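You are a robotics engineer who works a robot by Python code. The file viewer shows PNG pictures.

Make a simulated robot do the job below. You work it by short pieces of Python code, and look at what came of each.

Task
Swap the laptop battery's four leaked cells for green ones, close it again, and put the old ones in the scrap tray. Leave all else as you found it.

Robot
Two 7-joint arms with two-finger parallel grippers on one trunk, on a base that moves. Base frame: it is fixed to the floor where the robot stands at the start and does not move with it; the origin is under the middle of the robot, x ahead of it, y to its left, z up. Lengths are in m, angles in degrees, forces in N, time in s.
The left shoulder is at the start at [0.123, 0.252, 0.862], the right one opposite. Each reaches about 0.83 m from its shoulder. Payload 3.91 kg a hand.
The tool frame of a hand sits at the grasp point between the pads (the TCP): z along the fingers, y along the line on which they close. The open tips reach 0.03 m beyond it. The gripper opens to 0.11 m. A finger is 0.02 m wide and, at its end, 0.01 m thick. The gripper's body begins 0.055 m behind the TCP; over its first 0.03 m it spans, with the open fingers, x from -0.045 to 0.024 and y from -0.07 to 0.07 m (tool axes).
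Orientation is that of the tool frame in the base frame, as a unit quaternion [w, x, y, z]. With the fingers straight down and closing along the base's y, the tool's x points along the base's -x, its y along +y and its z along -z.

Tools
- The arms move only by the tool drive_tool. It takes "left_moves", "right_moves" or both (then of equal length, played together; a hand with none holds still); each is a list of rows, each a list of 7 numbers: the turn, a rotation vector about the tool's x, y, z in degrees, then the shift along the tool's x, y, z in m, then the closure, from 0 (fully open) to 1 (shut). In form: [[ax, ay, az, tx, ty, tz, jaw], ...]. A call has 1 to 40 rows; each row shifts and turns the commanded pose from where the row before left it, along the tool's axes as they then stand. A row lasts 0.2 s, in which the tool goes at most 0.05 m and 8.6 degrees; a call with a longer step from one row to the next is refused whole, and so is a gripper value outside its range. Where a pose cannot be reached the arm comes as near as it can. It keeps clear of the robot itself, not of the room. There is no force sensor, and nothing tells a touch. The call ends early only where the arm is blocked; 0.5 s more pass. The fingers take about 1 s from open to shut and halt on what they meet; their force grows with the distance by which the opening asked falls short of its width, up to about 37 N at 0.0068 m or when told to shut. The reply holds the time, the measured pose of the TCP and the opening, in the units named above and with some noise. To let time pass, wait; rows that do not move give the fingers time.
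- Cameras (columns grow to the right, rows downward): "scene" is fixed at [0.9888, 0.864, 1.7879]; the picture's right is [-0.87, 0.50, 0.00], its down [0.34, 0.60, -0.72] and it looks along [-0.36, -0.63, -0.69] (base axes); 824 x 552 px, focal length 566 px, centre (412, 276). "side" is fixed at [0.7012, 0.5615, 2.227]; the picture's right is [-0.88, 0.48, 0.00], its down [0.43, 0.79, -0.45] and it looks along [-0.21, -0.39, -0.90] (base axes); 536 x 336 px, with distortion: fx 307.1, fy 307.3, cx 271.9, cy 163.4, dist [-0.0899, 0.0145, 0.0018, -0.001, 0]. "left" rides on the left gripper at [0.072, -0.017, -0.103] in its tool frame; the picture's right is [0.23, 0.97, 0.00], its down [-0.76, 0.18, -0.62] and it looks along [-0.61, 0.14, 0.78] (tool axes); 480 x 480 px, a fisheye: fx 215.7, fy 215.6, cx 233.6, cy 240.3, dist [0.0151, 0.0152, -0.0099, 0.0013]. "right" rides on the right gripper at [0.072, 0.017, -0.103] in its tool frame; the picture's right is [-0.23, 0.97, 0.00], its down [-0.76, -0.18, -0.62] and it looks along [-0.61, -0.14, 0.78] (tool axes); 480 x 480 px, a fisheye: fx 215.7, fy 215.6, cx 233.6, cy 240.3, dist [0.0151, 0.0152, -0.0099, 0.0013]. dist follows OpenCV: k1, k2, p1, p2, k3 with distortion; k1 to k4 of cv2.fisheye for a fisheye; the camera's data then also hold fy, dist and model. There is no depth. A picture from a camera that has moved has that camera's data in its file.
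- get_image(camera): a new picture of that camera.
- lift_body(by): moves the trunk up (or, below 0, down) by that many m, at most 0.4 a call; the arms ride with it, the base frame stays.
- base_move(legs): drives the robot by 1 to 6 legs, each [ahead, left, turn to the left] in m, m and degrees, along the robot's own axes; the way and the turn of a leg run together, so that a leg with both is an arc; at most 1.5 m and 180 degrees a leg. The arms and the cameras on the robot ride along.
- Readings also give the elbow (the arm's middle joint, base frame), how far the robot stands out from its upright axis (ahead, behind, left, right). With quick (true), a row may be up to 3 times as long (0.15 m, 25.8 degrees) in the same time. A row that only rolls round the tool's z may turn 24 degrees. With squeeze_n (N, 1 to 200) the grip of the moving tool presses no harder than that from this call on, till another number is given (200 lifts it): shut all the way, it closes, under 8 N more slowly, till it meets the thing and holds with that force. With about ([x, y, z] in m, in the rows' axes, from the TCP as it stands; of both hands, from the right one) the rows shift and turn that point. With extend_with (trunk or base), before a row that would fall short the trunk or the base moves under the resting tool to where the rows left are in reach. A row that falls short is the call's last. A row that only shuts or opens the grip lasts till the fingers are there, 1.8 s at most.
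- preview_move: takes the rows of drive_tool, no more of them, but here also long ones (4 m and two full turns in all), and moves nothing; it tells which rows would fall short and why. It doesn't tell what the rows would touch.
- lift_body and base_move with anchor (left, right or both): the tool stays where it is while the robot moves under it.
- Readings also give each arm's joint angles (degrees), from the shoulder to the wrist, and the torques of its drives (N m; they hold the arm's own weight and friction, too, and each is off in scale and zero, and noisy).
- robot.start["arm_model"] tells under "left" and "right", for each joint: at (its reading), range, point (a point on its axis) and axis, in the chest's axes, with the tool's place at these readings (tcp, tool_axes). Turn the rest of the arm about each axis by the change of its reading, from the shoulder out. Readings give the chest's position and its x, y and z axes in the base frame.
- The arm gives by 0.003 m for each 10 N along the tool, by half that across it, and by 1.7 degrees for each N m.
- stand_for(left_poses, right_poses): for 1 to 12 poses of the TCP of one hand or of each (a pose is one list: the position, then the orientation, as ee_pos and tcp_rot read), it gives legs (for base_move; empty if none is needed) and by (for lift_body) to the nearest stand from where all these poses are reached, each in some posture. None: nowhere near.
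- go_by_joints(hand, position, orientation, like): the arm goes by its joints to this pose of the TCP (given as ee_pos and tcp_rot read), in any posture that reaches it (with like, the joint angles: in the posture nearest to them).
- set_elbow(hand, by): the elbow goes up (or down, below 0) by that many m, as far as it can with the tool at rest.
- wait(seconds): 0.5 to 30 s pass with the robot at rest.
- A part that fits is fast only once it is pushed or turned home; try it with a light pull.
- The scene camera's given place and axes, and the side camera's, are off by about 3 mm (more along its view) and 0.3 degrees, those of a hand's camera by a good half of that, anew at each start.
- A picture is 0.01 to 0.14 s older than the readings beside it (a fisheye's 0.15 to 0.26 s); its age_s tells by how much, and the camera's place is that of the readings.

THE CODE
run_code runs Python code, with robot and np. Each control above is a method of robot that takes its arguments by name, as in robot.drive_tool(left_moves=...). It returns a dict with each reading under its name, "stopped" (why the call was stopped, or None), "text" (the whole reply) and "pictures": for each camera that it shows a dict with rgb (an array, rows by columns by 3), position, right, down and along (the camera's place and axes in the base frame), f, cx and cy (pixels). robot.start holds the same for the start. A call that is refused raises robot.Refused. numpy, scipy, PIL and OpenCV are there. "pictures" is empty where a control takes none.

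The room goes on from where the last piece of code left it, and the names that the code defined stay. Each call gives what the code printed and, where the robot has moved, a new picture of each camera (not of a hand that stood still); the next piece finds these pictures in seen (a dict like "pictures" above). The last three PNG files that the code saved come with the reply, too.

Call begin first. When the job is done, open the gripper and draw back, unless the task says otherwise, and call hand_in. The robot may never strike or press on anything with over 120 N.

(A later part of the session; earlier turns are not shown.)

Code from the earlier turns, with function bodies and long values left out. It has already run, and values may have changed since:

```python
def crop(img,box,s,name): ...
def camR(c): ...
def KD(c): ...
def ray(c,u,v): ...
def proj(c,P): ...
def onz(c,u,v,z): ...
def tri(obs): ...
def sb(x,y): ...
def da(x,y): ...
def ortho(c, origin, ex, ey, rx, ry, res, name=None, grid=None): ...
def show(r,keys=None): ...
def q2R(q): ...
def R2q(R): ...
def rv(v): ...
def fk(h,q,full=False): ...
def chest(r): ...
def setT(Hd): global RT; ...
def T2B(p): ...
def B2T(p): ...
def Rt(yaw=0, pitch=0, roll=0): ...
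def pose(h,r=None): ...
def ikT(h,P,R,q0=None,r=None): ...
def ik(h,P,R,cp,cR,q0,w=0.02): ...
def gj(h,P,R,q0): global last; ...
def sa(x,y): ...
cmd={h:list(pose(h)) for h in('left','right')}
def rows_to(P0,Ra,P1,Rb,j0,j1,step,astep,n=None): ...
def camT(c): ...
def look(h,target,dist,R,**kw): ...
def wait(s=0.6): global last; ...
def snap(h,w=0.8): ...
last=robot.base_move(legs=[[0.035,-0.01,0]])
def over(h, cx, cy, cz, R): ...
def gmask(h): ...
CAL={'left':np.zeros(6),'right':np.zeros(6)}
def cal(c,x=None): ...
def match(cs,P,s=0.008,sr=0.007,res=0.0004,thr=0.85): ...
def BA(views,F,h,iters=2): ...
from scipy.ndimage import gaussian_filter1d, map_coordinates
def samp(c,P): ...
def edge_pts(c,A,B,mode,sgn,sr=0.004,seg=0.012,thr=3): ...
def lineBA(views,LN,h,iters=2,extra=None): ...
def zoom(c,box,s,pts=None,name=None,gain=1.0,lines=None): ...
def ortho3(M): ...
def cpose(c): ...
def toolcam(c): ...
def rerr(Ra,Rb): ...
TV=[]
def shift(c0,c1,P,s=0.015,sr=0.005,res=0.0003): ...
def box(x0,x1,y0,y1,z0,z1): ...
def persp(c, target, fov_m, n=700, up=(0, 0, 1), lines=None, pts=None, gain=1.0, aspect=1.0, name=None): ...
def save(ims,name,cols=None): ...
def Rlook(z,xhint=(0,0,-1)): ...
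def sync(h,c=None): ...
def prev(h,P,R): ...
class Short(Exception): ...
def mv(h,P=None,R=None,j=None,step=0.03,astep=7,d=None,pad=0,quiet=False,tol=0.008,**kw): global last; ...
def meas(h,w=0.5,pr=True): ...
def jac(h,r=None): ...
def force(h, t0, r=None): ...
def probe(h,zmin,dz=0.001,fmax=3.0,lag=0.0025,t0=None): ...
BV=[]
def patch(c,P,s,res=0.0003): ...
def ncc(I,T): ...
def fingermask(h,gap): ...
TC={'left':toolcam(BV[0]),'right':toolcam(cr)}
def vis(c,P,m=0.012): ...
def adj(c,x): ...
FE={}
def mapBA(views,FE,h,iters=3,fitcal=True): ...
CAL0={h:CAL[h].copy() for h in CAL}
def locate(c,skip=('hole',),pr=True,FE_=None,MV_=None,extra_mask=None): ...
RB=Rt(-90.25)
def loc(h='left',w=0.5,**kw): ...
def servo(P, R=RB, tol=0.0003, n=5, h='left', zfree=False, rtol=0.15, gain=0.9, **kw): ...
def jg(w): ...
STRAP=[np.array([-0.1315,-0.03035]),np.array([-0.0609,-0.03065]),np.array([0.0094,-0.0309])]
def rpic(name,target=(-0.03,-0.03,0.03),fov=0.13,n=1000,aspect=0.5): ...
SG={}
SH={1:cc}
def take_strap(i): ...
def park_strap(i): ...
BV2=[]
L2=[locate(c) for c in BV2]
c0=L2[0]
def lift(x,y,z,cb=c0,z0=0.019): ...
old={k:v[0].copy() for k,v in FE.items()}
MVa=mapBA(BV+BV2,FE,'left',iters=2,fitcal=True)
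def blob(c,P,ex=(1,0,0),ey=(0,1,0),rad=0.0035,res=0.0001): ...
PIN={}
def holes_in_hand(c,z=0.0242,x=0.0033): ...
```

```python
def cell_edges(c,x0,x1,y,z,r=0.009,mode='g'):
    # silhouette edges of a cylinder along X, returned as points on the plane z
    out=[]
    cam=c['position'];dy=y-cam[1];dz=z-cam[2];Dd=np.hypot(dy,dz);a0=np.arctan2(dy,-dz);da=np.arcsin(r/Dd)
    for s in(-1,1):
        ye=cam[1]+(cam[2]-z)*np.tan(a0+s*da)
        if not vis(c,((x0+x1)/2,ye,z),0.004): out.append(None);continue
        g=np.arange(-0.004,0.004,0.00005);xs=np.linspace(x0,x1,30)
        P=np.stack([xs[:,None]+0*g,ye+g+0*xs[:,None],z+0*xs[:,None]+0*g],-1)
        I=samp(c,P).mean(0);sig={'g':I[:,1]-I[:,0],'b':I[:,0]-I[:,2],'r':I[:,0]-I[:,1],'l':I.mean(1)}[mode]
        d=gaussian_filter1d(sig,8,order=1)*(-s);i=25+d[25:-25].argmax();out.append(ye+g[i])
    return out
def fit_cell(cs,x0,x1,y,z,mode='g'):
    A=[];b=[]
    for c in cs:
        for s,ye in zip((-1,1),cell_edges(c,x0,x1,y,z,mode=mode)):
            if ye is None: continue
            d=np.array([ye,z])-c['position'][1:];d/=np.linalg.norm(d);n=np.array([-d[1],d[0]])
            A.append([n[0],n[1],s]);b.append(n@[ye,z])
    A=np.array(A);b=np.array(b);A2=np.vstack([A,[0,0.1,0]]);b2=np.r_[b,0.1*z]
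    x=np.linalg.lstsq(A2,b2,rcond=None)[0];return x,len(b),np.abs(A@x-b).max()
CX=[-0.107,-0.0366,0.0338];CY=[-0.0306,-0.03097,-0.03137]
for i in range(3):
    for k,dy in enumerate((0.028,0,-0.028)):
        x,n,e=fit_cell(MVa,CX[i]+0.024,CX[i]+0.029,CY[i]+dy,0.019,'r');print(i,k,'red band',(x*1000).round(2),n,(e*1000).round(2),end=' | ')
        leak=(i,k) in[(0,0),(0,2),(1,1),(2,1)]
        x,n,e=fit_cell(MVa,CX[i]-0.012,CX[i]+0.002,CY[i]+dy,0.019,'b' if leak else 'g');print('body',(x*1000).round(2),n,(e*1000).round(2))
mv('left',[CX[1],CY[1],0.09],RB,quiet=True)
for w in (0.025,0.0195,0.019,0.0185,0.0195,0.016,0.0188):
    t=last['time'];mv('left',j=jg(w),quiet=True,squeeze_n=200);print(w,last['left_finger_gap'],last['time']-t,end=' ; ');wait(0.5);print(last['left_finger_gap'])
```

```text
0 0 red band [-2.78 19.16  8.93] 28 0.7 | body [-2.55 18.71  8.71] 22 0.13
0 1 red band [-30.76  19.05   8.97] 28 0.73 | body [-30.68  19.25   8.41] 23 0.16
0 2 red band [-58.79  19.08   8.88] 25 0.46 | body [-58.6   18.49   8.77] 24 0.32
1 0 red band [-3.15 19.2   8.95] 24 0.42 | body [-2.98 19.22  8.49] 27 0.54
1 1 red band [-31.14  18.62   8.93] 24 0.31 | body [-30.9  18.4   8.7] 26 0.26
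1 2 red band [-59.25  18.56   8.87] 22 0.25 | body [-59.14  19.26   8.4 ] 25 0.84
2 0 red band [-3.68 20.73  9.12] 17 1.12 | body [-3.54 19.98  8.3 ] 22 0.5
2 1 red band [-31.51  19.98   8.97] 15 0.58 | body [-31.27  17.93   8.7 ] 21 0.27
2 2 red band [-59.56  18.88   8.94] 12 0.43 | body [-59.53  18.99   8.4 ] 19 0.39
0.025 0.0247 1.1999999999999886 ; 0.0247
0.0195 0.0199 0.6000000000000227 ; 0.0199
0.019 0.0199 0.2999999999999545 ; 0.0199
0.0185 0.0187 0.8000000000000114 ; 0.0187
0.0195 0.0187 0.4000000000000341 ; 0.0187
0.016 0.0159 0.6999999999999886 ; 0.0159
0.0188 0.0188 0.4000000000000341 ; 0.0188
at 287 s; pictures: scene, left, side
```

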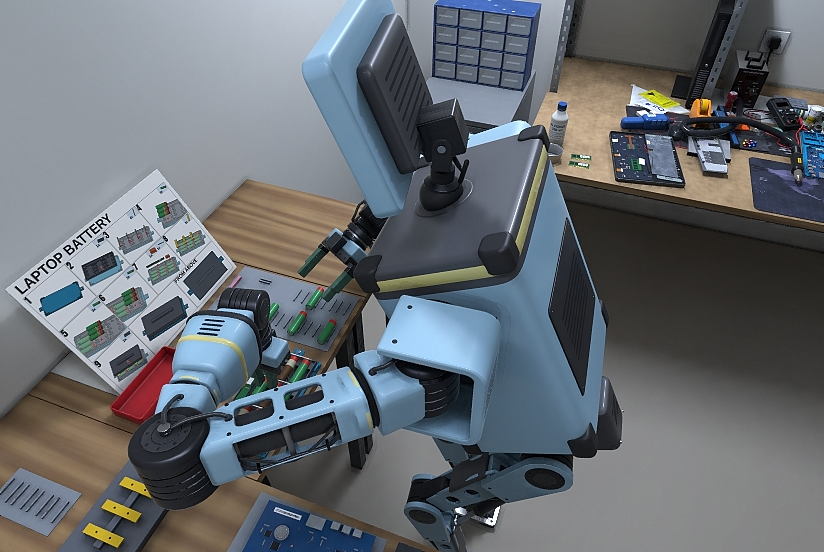

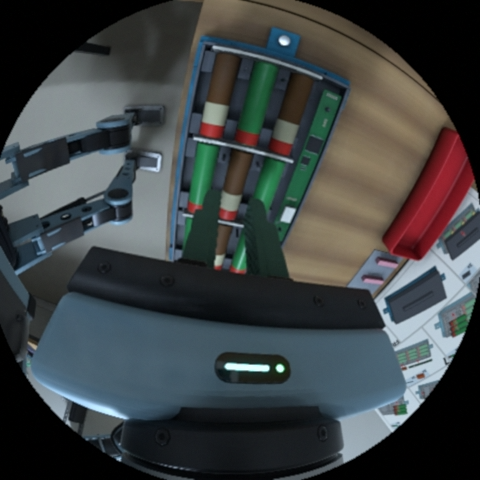

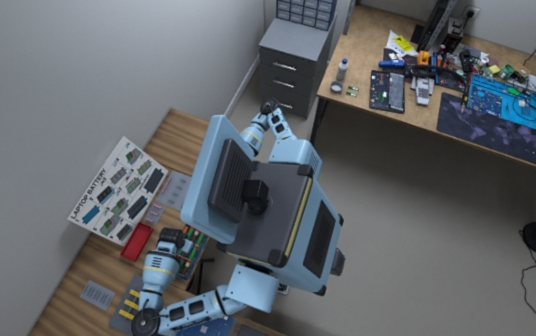

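```python
CELL={(i,k):np.array([CX[i],CY[i]+dy]) for i in range(3) for k,dy in enumerate((0.028,0,-0.028))}
def setgap(w):
    mv('left',j=jg(w+0.006),quiet=True,squeeze_n=200);mv('left',j=jg(w-0.0002),quiet=True);wait(0.5);print('gap',last['left_finger_gap'])
def descend(xy,ztip,dz=0.0015,fmax=3.0,tol=0.00035,g=0.6,t0=None,**kw):
    cc=loc(pr=False,**kw);t0=t0 or last['left_joint torques']
    for n in range(25):
        e=np.array(xy)-cc['tip'][:2];e=np.where(np.abs(e)>tol*0.5,e*g,0)
        rem=cc['tip'][2]-ztip
        if rem<0.0004: break
        mv('left',d=(*np.clip(e,-0.001,0.001),-min(dz,rem)),quiet=True)
        cc=loc(pr=False,**kw);F=force('left',t0)
        print('  tip',(cc['tip']*1000).round(2),'exy',((np.array(xy)-cc['tip'][:2])*1000).round(2),'cmdz',((cmd['left'][0][2]-0.03)*1000).round(1),'F',F.round(1),'gap',last['left_finger_gap'])
        if F[2]>fmax: break
    return cc
setgap(0.0185)
xy=CELL[1,1]
mv('left',[*xy,0.062],step=0.005,quiet=True)
cc=servo([*xy,0.060],tol=0.0003,rtol=0.3,n=4,gain=0.6)
cc=descend(xy,0.0205)
save([persp(cc,(*xy,0.022),0.08,1000,gain=1.6,aspect=0.6),rpic(None,(*xy,0.025),0.09,aspect=0.5)],'a.png',1)
```

```text
gap 0.0181
  tip [-39.12 -31.46  31.18] err [ 2.52  0.49 -1.18] rot [ 0.37 -0.04 -0.16]
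  tip [-37.   -31.53  30.02] err [ 0.4   0.56 -0.02] rot [-0.25  0.26 -0.12]
  tip [-37.13 -31.45  30.12] err [ 0.53  0.48 -0.12] rot [-0.26  0.26 -0.14]
  tip [-36.24 -31.14  30.1 ] err [-0.36  0.17 -0.1 ] rot [-0.33  0.28 -0.13]
  tip [-36.37 -31.16  30.12] err [-0.23  0.19 -0.12] rot [-0.11 -0.21 -0.15]
  tip [-36.14 -31.27  28.04] exy [-0.46  0.3 ] cmdz 29.6 F [ 0.5  0.3 -1. ] gap 0.0181
  tip [-36.49 -30.28  27.  ] exy [-0.11 -0.69] cmdz 28.1 F [ 0.1  0.8 -1.2] gap 0.0181
  tip [-37.4  -30.64  24.9 ] exy [ 0.8  -0.33] cmdz 26.6 F [ 0.2  0.6 -1. ] gap 0.0181
  tip [-37.11 -31.31  23.02] exy [0.51 0.34] cmdz 25.1 F [-0.2  1.4 -0.6] gap 0.0176
  tip [-36.1  -30.99  21.5 ] exy [-0.5   0.02] cmdz 23.6 F [0.9 0.8 0. ] gap 0.0176
  tip [-36.1  -31.    21.47] exy [-0.5   0.03] cmdz 22.6 F [1.  0.7 0.1] gap 0.0176
  tip [-36.32 -31.01  21.05] exy [-0.28  0.04] cmdz 21.7 F [2.3 1.4 1.6] gap 0.0176
  tip [-36.37 -31.    20.94] exy [-0.23  0.03] cmdz 21.1 F [1.8 1.4 1.4] gap 0.0176
  tip [-36.38 -31.01  20.91] exy [-0.22  0.04] cmdz 20.7 F [1.8 1.  1.8] gap 0.0176
  tip [-36.49 -31.06  20.84] exy [-0.11  0.09] cmdz 20.3 F [3.8 2.1 1.4] gap 0.0176
at 304 s; pictures: scene, left, side, a.png
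```

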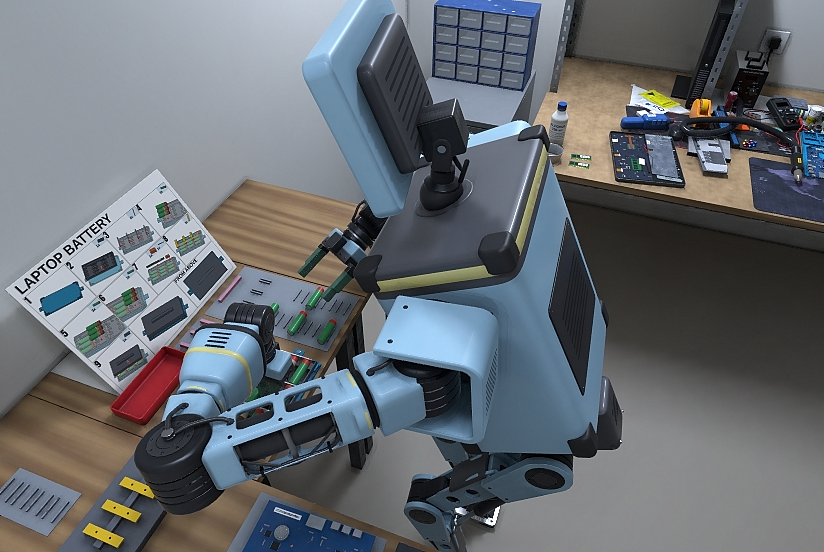

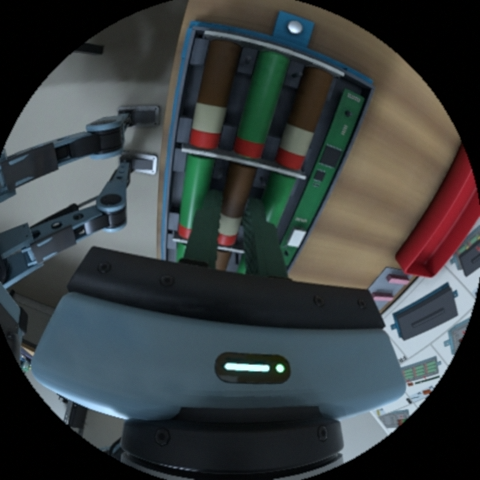

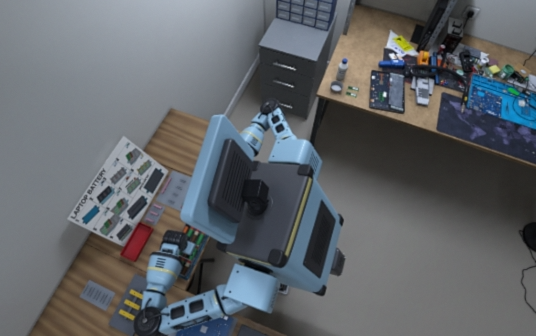

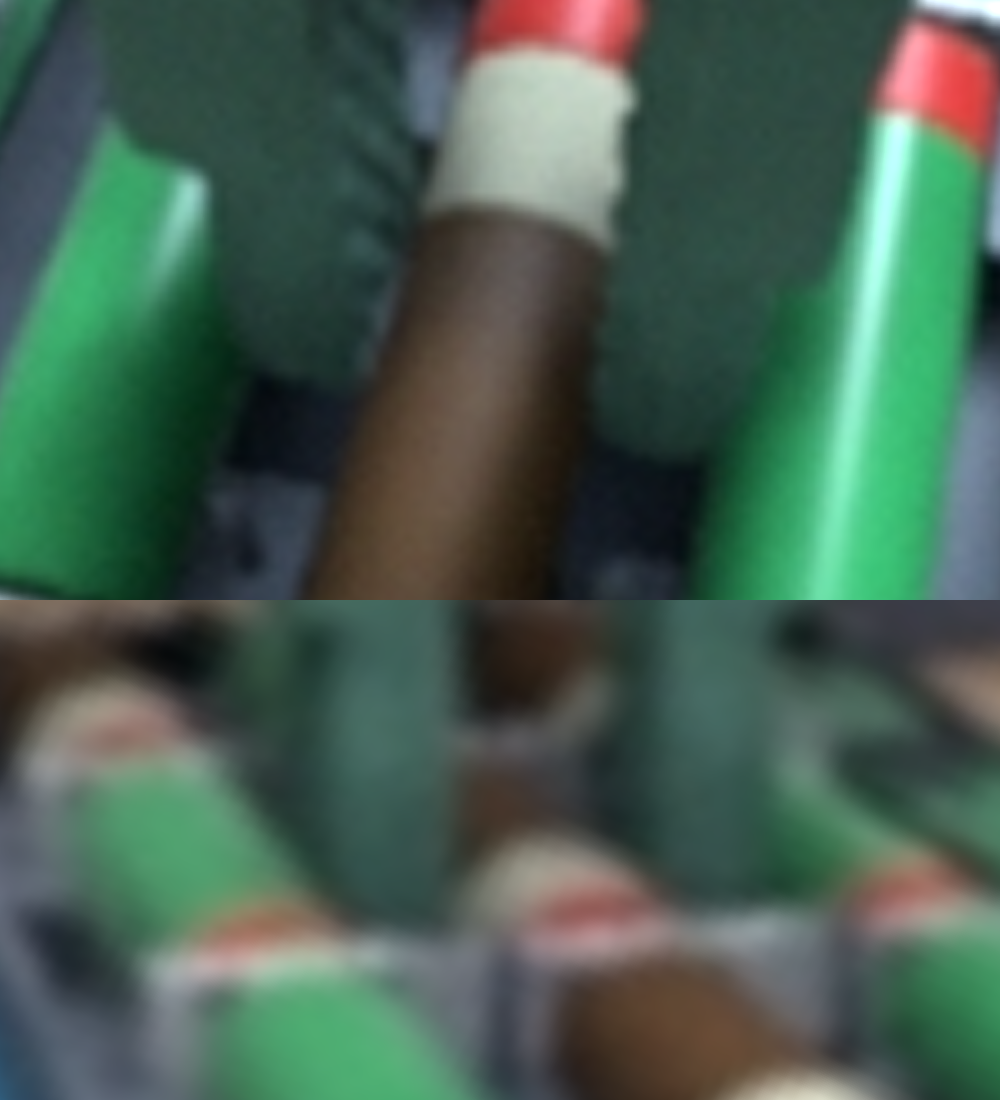

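```python
mv('left',j=1.0,squeeze_n=12,quiet=True);wait(0.5)
CG={};CG[1,1]=loc();t0=last['left_joint torques']
for k in range(3):
    mv('left',d=(-0.0002,0,0.002),quiet=True);cc=loc();print('F',force('left',t0).round(1))
for k in range(3): wait(1.0);print(last['left_finger_gap'])
cc=loc()
save([persp(cc,(*xy,0.027),0.1,1000,gain=1.6,aspect=0.7),rpic(None,(*xy,0.025),0.09,aspect=0.5)],'a.png',1)
```

```text
loc n=22 med 0.09 TCP [-36.66 -31.04  50.68] tip [-36.57 -30.98  17.68] -cmd [-1.2  -0.84  0.4 ] rot [ 0.07 -0.36  0.14] gap 0.0169
loc n=22 med 0.07 TCP [-36.63 -31.03  50.69] tip [-36.57 -31.01  17.69] -cmd [-0.97 -0.83 -1.59] rot [ 0.01 -0.29  0.15] gap 0.017
F [-1.3 -0.3 -2.6]
loc n=21 med 0.09 TCP [-37.53 -31.34  51.9 ] tip [-37.61 -31.38  18.9 ] -cmd [-1.67 -1.15 -2.38] rot [-0.1  -0.06  0.21] gap 0.017
F [-3.8 -1.4 -3.3]
loc n=21 med 0.05 TCP [-37.5  -31.61  54.44] tip [-37.63 -31.6   21.44] -cmd [-1.44 -1.41 -1.84] rot [-0.03  0.04  0.15] gap 0.017
F [-3.1 -1.4 -2.9]
0.017
0.017
0.017
loc n=21 med 0.07 TCP [-37.51 -31.56  54.38] tip [-37.64 -31.56  21.38] -cmd [-1.46 -1.37 -1.89] rot [-0.02  0.03  0.15] gap 0.017
at 312 s; pictures: scene, left, side, a.png
```

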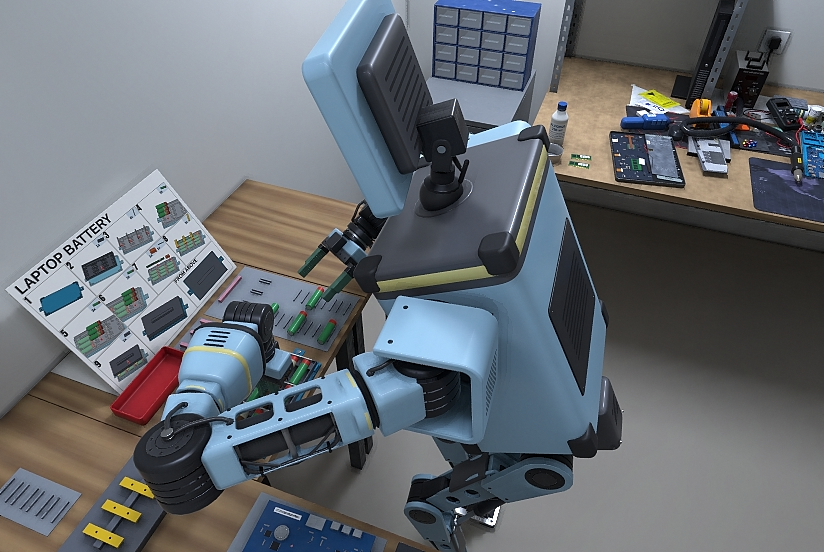

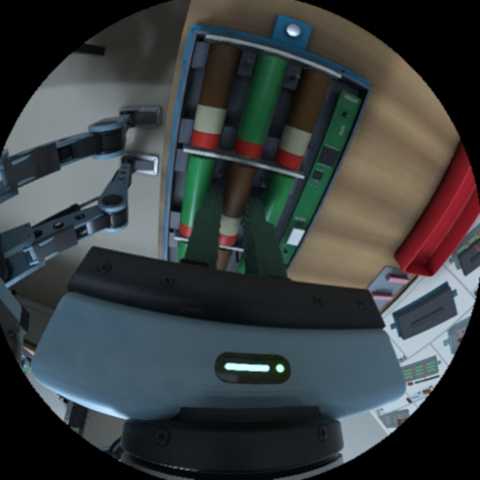

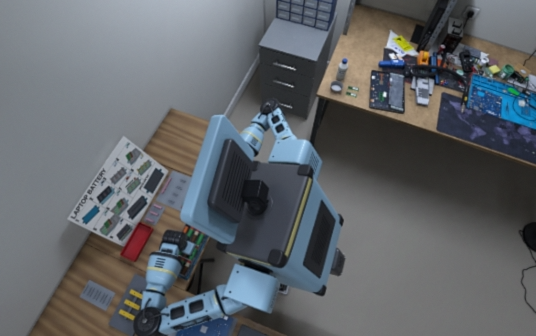

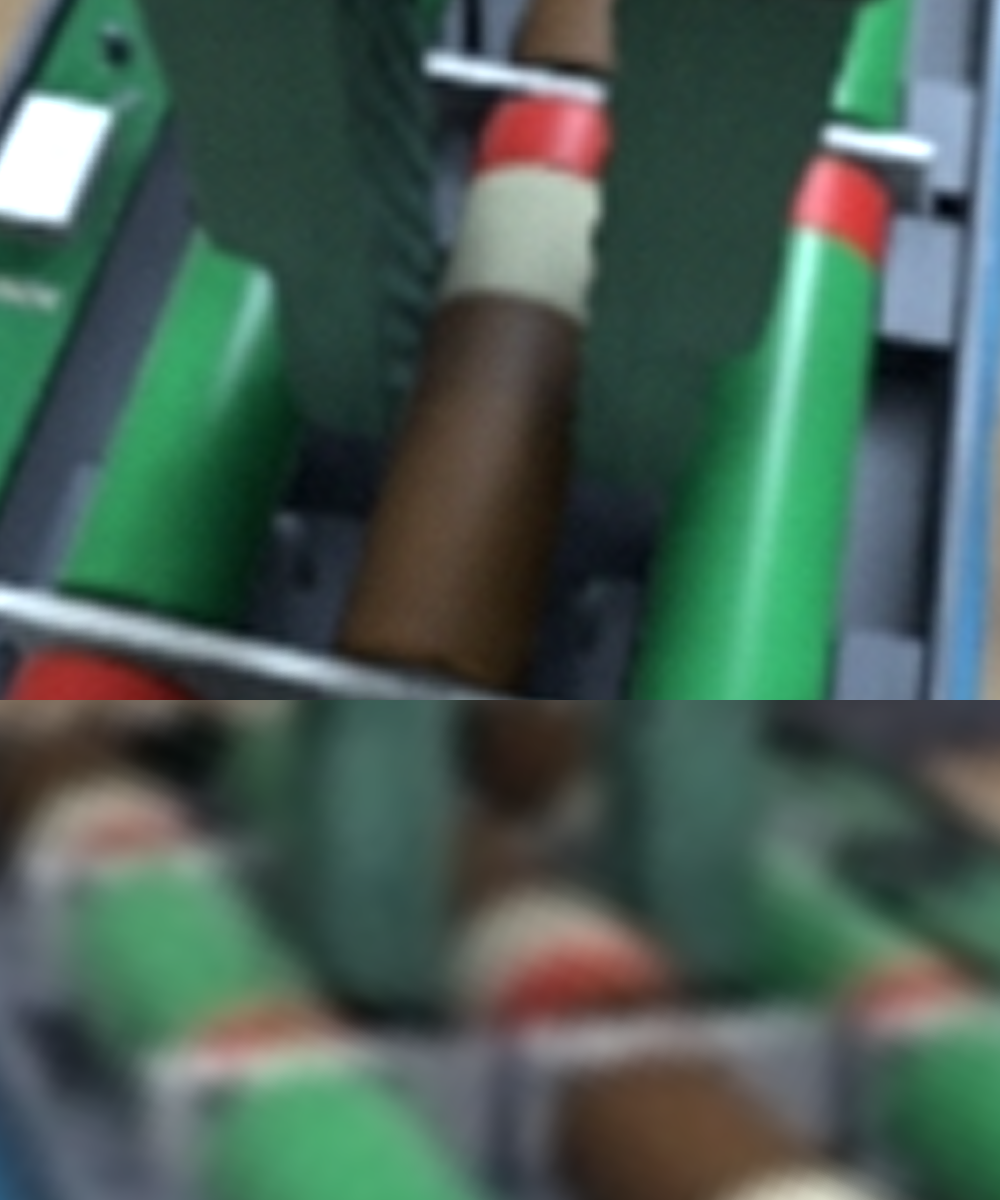

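```python
mv('left',d=(0,0,0.012),step=0.003,quiet=True);cc=loc()
mv('left',d=(0,0,0.03),step=0.008,quiet=True);cc=loc();OLDHELD=cc
ortho(cc,(0,0,0.019),[1,0,0],[0,1,0],(-0.165,0.05),(-0.095,0.05),0.0002,'a.png',0.01)
mv('left',[-0.04,0.19,0.10],step=0.02,quiet=True);t1=cal(meas('left'))
ortho(t1,(0,0,0.024),[1,0,0],[0,1,0],(-0.21,0.04),(0.15,0.3),0.0002,'b.png',0.01)
ortho(cal(TV[0]),(0,0,0.024),[1,0,0],[0,1,0],(-0.21,0.04),(0.15,0.3),0.0002,'c.png',0.01);
```

```text
loc n=25 med 0.08 TCP [-37.73 -30.5   67.05] tip [-37.82 -30.5   34.05] -cmd [-1.68 -0.3  -1.23] rot [-0.04 -0.03  0.16] gap 0.017
loc n=25 med 0.11 TCP [-36.27 -32.16  97.34] tip [-36.36 -32.16  64.34] -cmd [-0.21 -1.97 -0.94] rot [-0.02 -0.03  0.2 ] gap 0.017
left meas [-41.9 188.3  96.5] -cmd [-1.9 -1.7 -3.5] rot [-0.05 -0.02  0.14] gap 0.0169 tq [14.05, 0.11, 4.91, 0.06, -0.04, 0.01, 0.13]
at 319 s; pictures: scene, left, side, a.png, b.png, c.png
```

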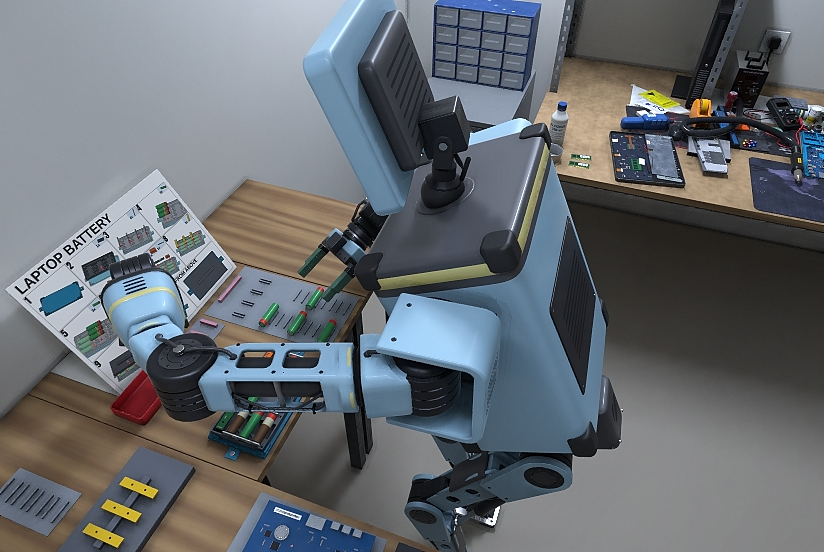

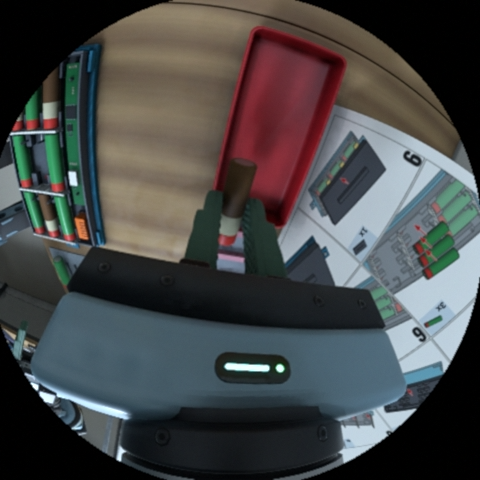

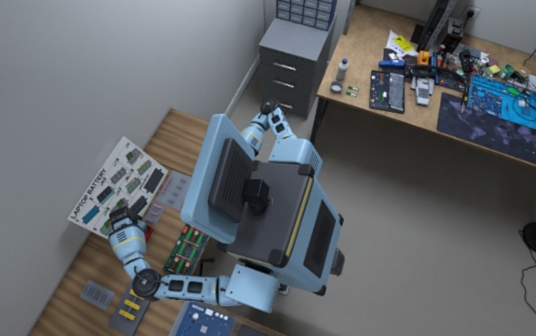

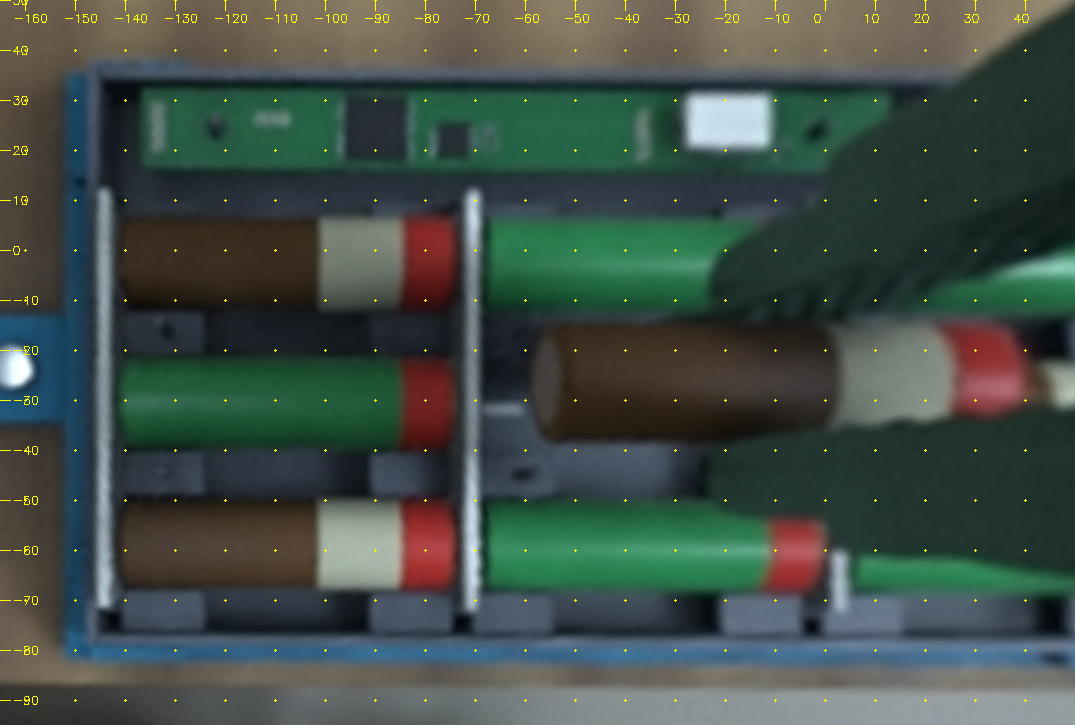

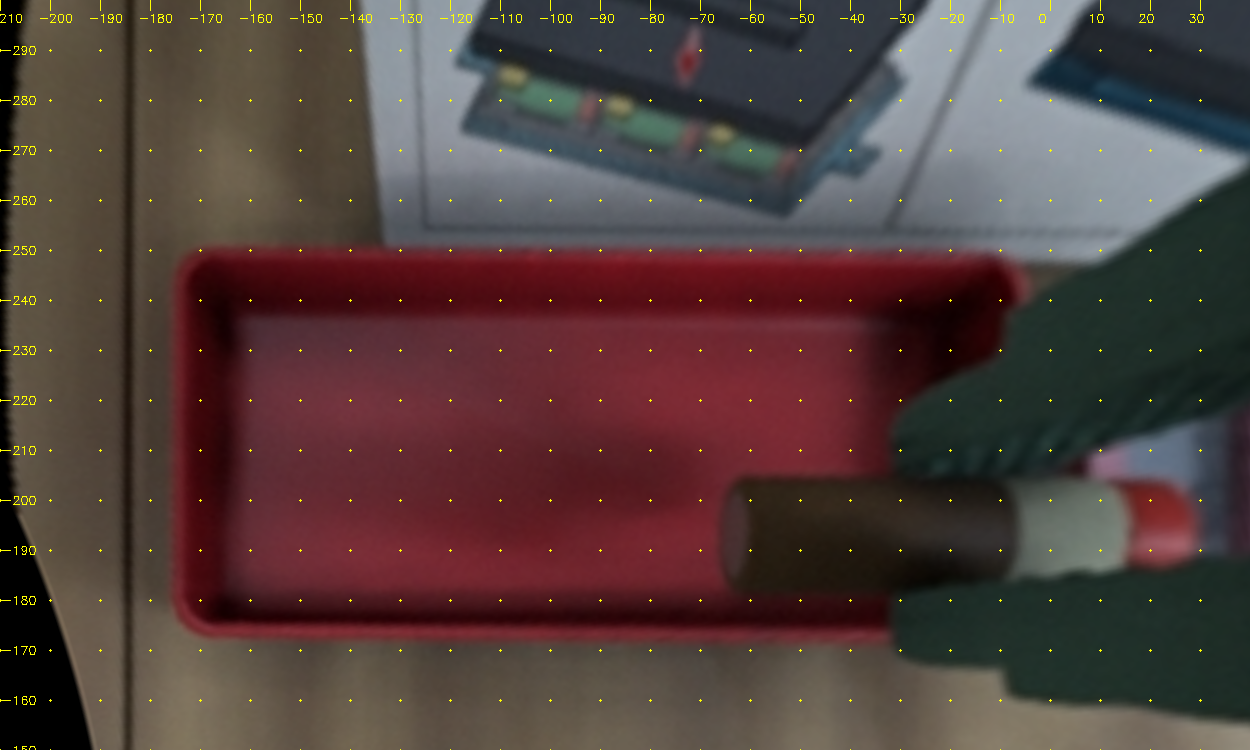

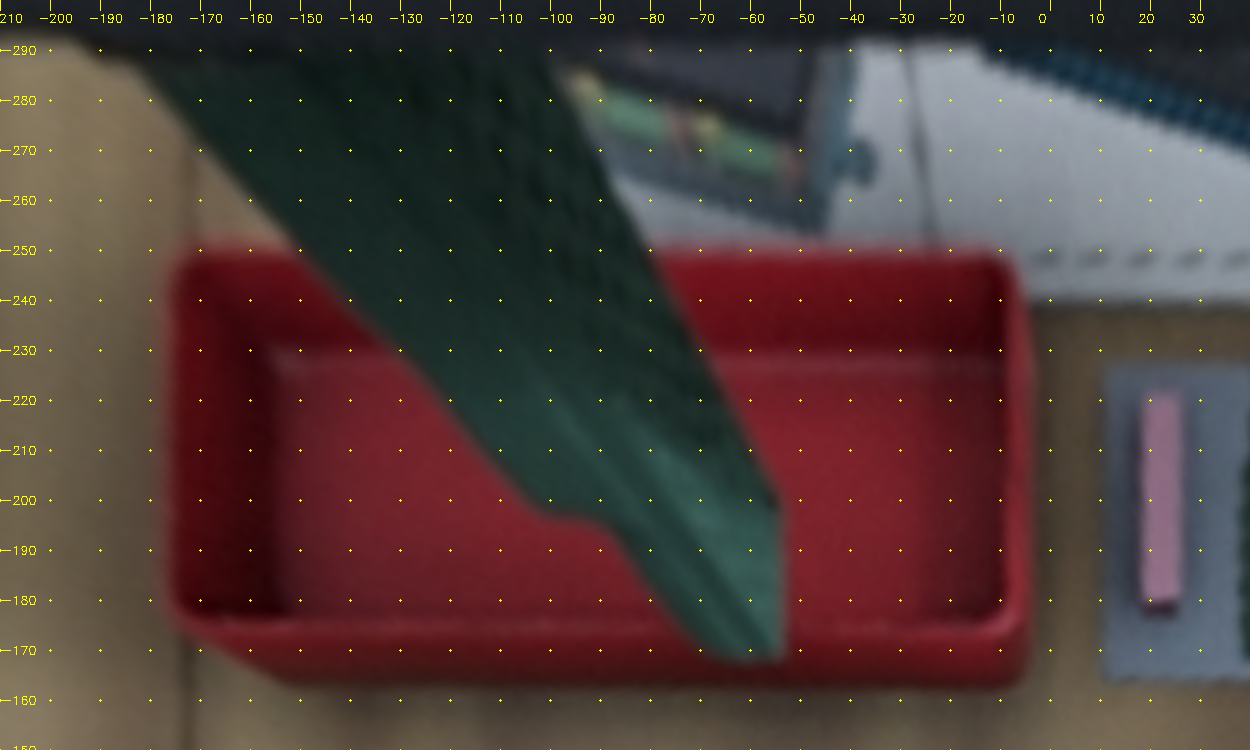

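```python
def to_tray(x,y,zmin=0.040,zstart=0.048):
    mv('left',[cmd['left'][0][0],cmd['left'][0][1],0.10],step=0.01,quiet=True)
    mv('left',[x,y,0.10],step=0.02,quiet=True)
    mv('left',[x,y,0.072],step=0.007,quiet=True);c=meas('left')
    e=np.array([x,y])-c['p'][:2]
    mv('left',[x+e[0]*0.7,y+e[1]*0.7,zstart],step=0.004,quiet=True);c=meas('left')
    assert last['left_finger_gap']>0.014
    c=probe('left',zmin,0.0012,1.0)
    mv('left',j=jg(0.0205),quiet=True);c=meas('left')
    mv('left',d=(0,0,0.02),step=0.004,quiet=True)
    mv('left',[cmd['left'][0][0]+0.04,y-0.005,0.10],step=0.012,quiet=True);c=meas('left',0.8)
    ortho(cal(c),(0,0,0.011),[1,0,0],[0,1,0],(-0.21,0.04),(0.15,0.3),0.00025,'b.png',0.01)
to_tray(-0.128,0.2235)
```

```text
left meas [-129.8  222.2   68.6] -cmd [-1.8 -1.3 -3.4] rot [-0.11 -0.13  0.17] gap 0.0169 tq [14.83, 0.5, 4.04, -0.19, -0.02, -0.02, 0.11]
left meas [-128.6  222.7   44.7] -cmd [-1.9 -1.7 -3.3] rot [-0.12 -0.12  0.16] gap 0.0169 tq [14.79, 0.64, 3.91, -0.08, -0.02, -0.03, 0.09]
cmd z 46.8 meas [-128.6  222.5   44.3] F [-0.9 -0.3  1.1]
left meas [-128.6  222.6   44.3] -cmd [-1.9 -1.8 -2.5] rot [ 0.03 -0.12  0.17] gap 0.0209 tq [14.31, 0.34, 3.65, -0.37, -0.03, -0.04, 0.09]
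left meas [-89.2 216.3  98.7] -cmd [-2.5 -2.2 -1.3] rot [-0.12 -0.04  0.19] gap 0.0208 tq [14.35, 0.01, 4.29, -0.32, -0.04, 0.01, 0.08]
at 330 s; pictures: scene, left, side, b.png
```

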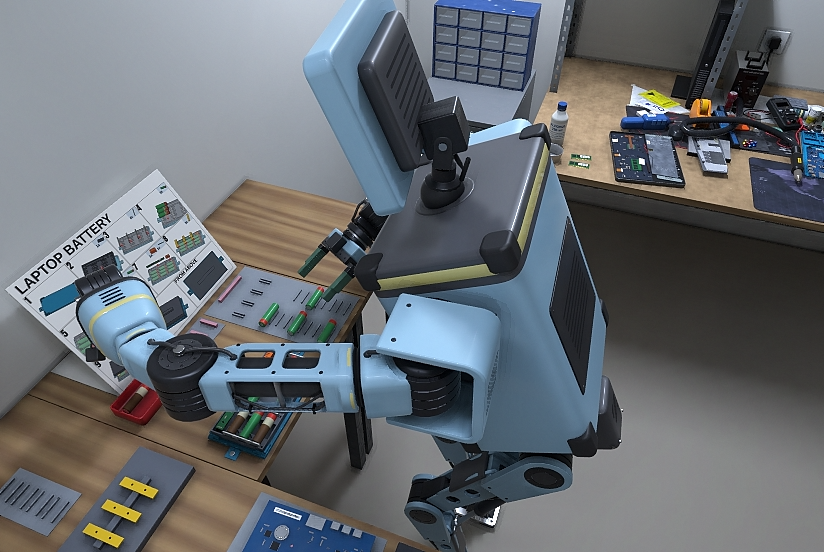

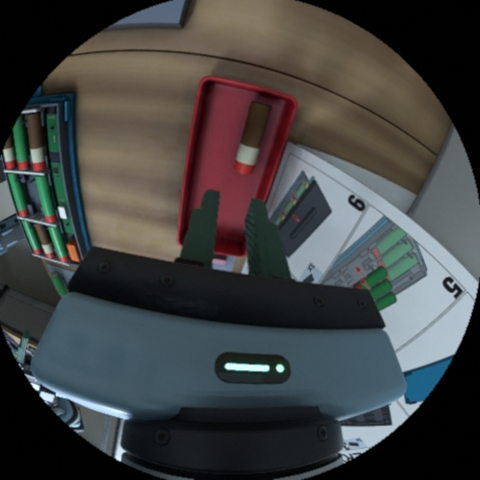

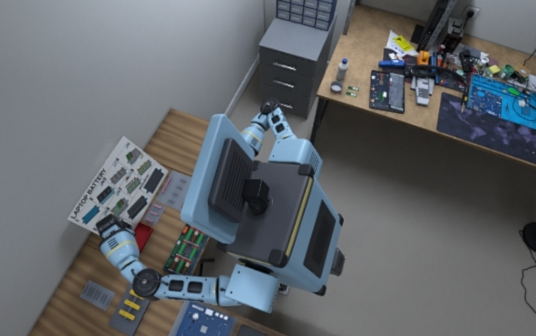

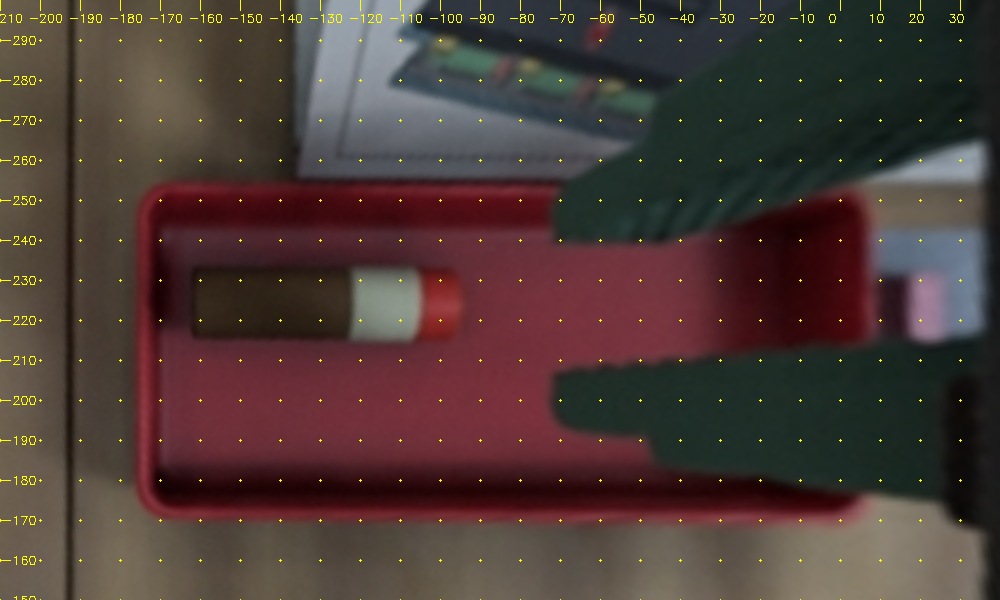

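```python
def take_old(key,ztip=0.0203):
    xy=CELL[key]
    mv('left',[*xy,0.09],step=0.03,quiet=True)
    setgap(0.0185)
    mv('left',[*xy,0.064],step=0.005,quiet=True)
    servo([*xy,0.060],tol=0.0004,rtol=0.45,n=3,gain=0.6)
    cc=descend(xy,ztip,dz=0.002,fmax=2.5)
    assert cc['tip'][2]<0.0225
    mv('left',j=1.0,squeeze_n=12,quiet=True);wait(0.5)
    CG[key]=loc();t0=last['left_joint torques']
    for k in range(3):
        mv('left',d=(0,0,0.0025),quiet=True);cc=loc();F=force('left',t0);print('F',F.round(1));assert F[2]>-9
    mv('left',d=(0,0,0.012),step=0.003,quiet=True);cc=loc()
    assert last['left_finger_gap']>0.015
    save([persp(cc,(*xy,0.035),0.12,1000,gain=1.5,aspect=0.7),rpic(None,(*xy,0.03),0.11,aspect=0.5)],'a.png',1)
take_old((2,1))
```

```text
gap 0.0178
  tip [ 32.4  -33.92  32.94] err [ 1.4   2.55 -2.94] rot [-0.1  -0.18  0.01]
  tip [ 32.63 -31.52  32.13] err [ 1.17  0.15 -2.13] rot [-0.05 -0.12 -0.03]
  tip [ 32.7  -31.58  30.62] err [ 1.1   0.21 -0.62] rot [-0.08 -0.12 -0.02]
  tip [ 34.58 -30.88  30.66] err [-0.78 -0.49 -0.66] rot [ 0.04 -0.16 -0.03]
  tip [ 34.53 -30.96  28.03] exy [-0.73 -0.41] cmdz 28.6 F [ 0.2  0.4 -0.7] gap 0.0178
  tip [ 34.01 -32.24  26.92] exy [-0.21  0.87] cmdz 26.6 F [ 0.2  0.2 -0.1] gap 0.0178
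  tip [ 33.07 -31.46  24.38] exy [0.73 0.09] cmdz 24.6 F [-0.6  0.6 -0.1] gap 0.0178
  tip [ 33.12 -31.43  22.38] exy [0.68 0.06] cmdz 22.6 F [ 0.1  0.5 -0.2] gap 0.0178
  tip [ 33.28 -31.43  21.46] exy [0.52 0.06] cmdz 20.6 F [-1.   1.8  1.2] gap 0.0177
  tip [ 33.5  -31.34  21.01] exy [ 0.3  -0.03] cmdz 19.4 F [-2.8  0.6  4.4] gap 0.0177
loc n=14 med 0.08 TCP [ 33.83 -31.49  50.74] tip [ 33.57 -31.43  17.74] -cmd [-2.28 -1.86  1.31] rot [0.07 0.27 0.29] gap 0.0169
loc n=14 med 0.08 TCP [ 33.83 -31.48  50.75] tip [ 33.56 -31.44  17.75] -cmd [-2.28 -1.85 -1.18] rot [0.04 0.28 0.28] gap 0.0169
F [ 0.9  0.9 -3.4]
loc n=14 med 0.06 TCP [ 33.84 -31.45  50.78] tip [ 33.56 -31.43  17.78] -cmd [-2.27 -1.82 -3.65] rot [0.   0.29 0.29] gap 0.0169
F [ 0.8  1.1 -6.4]
loc n=14 med 0.06 TCP [ 34.71 -31.02  55.73] tip [ 34.51 -31.04  22.73] -cmd [-1.4  -1.39 -1.19] rot [-0.07  0.17  0.27] gap 0.0169
F [ 3.3 -0.6 -3.4]
loc n=15 med 0.06 TCP [ 34.29 -31.14  68.49] tip [ 34.1  -31.15  35.49] -cmd [-1.82 -1.51 -0.43] rot [-0.05  0.13  0.28] gap 0.0169
at 352 s; pictures: scene, left, side, a.png
```

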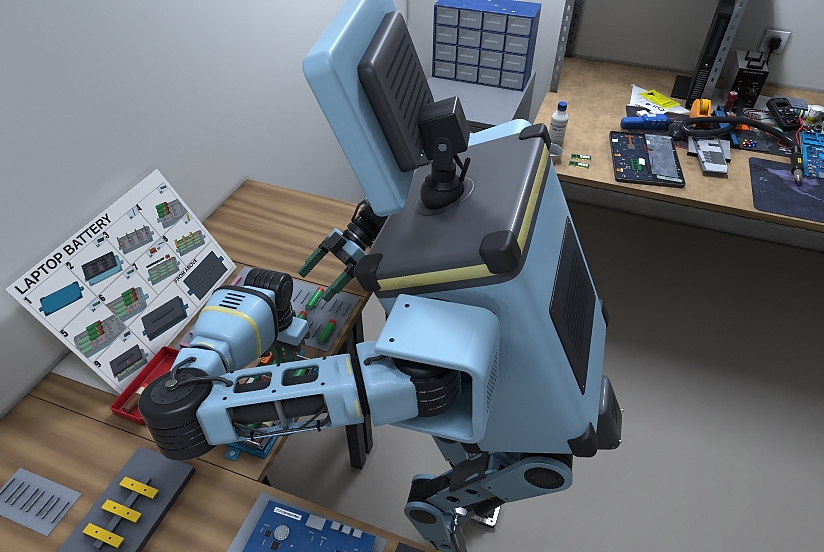

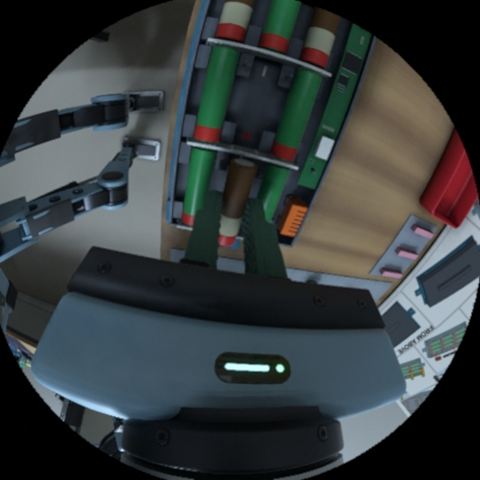

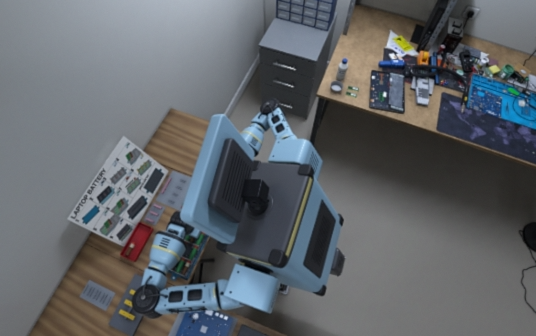

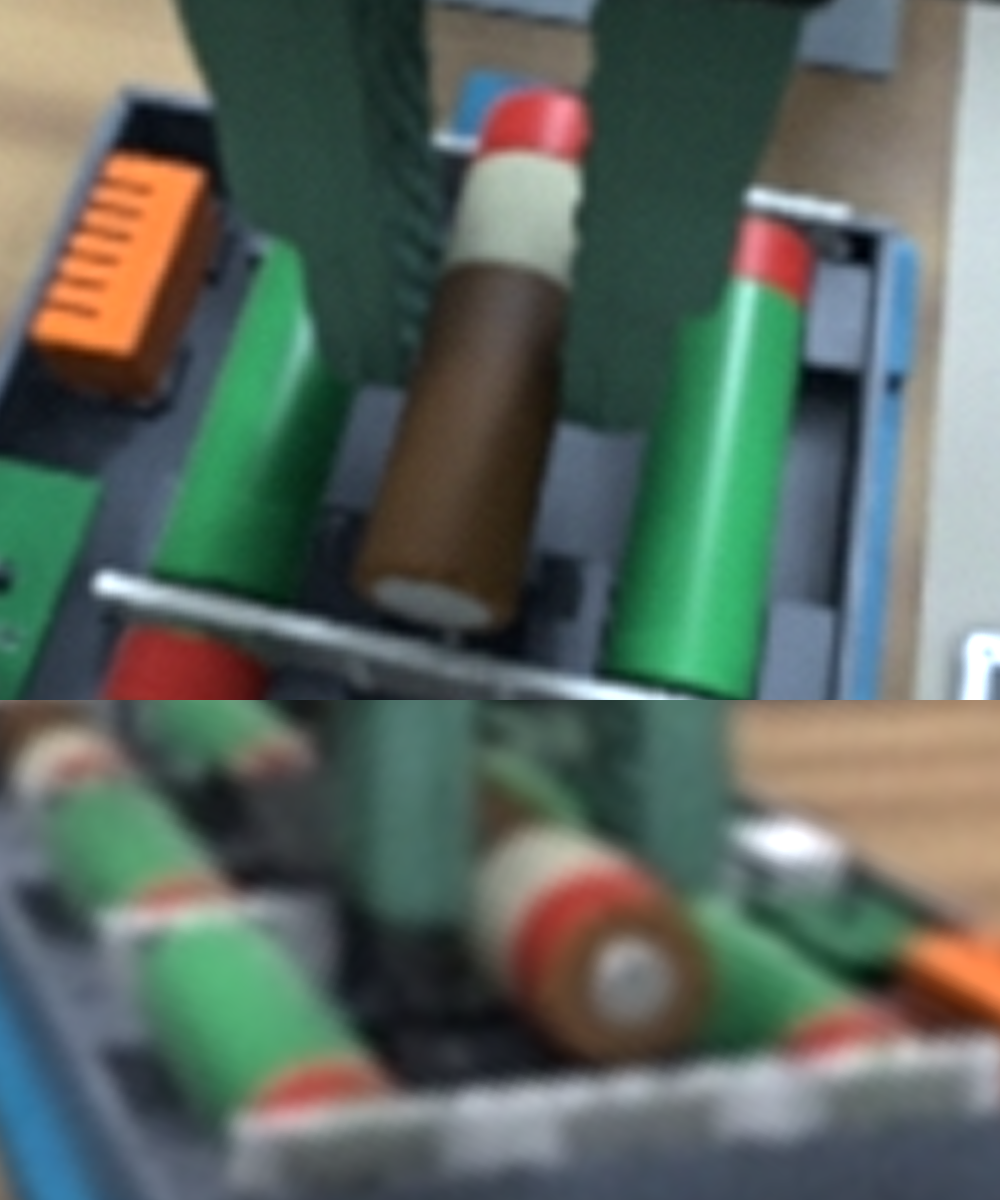

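```python
to_tray(-0.052,0.2235,zstart=0.050)
take_old((0,0),0.0207)
```

```text
left meas [-52.  221.9  69.5] -cmd [-0.  -1.6 -2.5] rot [-0.01  0.15  0.28] gap 0.0169 tq [14.58, 0.31, 4.17, -0.23, -0.05, -0.02, 0.1]
left meas [-50.5 221.8  48.7] -cmd [ 1.4 -2.8 -1.3] rot [-0.12  0.11  0.27] gap 0.0169 tq [14.9, 0.27, 3.9, -0.15, -0.06, -0.01, 0.11]
cmd z 48.8 meas [-52.4 221.5  48.1] F [-0.4 -0.6  0.5]
cmd z 47.6 meas [-52.3 222.2  46.5] F [-0.7 -0.6  0.5]
cmd z 46.4 meas [-52.9 222.2  45.3] F [0.1 0.  0. ]
cmd z 45.2 meas [-53.5 222.2  43.9] F [-0.8 -0.4  0.6]
cmd z 44.0 meas [-52.5 223.1  44.3] F [-0.4  0.3  1.9]
left meas [-52.9 223.6  43.4] -cmd [-0.9 -1.1 -0.6] rot [-0.03  0.26  0.23] gap 0.0209 tq [14.88, 0.31, 3.8, -0.16, -0.03, -0.02, 0.09]
left meas [-14.3 216.8  97.8] -cmd [-2.4 -1.7 -2.2] rot [-0.    0.22  0.16] gap 0.0209 tq [14.37, 0.11, 4.29, -0.56, -0.01, 0.02, 0.07]
gap 0.0179
  tip [-107.89   -5.57   33.26] err [ 0.89  2.97 -3.26] rot [ 0.05 -0.36 -0.07]
  tip [-107.81   -3.37   31.78] err [ 0.81  0.77 -1.78] rot [-0.09 -0.23 -0.02]
  tip [-106.82   -2.99   30.57] err [-0.18  0.39 -0.57] rot [ 0.04 -0.28 -0.08]
  tip [-106.82   -2.99   28.62] exy [-0.18  0.39] cmdz 29.0 F [-0.3 -0.4  0.2] gap 0.0179
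  tip [-106.73   -3.11   26.67] exy [-0.27  0.51] cmdz 27.0 F [-0.1 -0.2 -0. ] gap 0.0179
  tip [-106.73   -3.08   24.69] exy [-0.27  0.48] cmdz 25.0 F [ 0.   0.4 -0.1] gap 0.0179
  tip [-106.63   -2.64   21.83] exy [-0.37  0.04] cmdz 23.0 F [-0.1  0.7 -0. ] gap 0.0178
  tip [-106.65   -2.51   21.13] exy [-0.35 -0.09] cmdz 21.8 F [-0.4  0.6  0.7] gap 0.0178
  tip [-106.85   -2.56   20.87] exy [-0.15 -0.04] cmdz 21.4 F [2.3 1.5 1.4] gap 0.0178
loc n=15 med 0.21 TCP [-107.07   -2.65   50.72] tip [-107.04   -2.63   17.72] -cmd [-0.22 -3.36 -0.69] rot [ 0.02 -0.23  0.28] gap 0.0166
loc n=15 med 0.18 TCP [-107.08   -2.67   50.88] tip [-107.1    -2.6    17.88] -cmd [-0.23 -3.37 -3.03] rot [ 0.09 -0.15  0.35] gap 0.0166
F [-2.7 -1.2 -1.1]
loc n=14 med 0.14 TCP [-106.86   -3.54   55.85] tip [-106.9    -3.53   22.85] -cmd [-0.02 -4.25 -0.57] rot [-0.01 -0.12  0.34] gap 0.0166
F [-3.4 -2.2  0.7]
loc n=15 med 0.14 TCP [-106.9    -3.68   57.97] tip [-106.92   -3.63   24.97] -cmd [-0.06 -4.38 -0.95] rot [ 0.04 -0.15  0.34] gap 0.0166
F [-3.  -1.7 -0.1]
loc n=15 med 0.10 TCP [-106.87   -3.38   71.12] tip [-106.96   -3.37   38.12] -cmd [-0.02 -4.08  0.21] rot [-0.   -0.03  0.32] gap 0.0165
at 390 s; pictures: scene, left, side, b.png, a.png
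```

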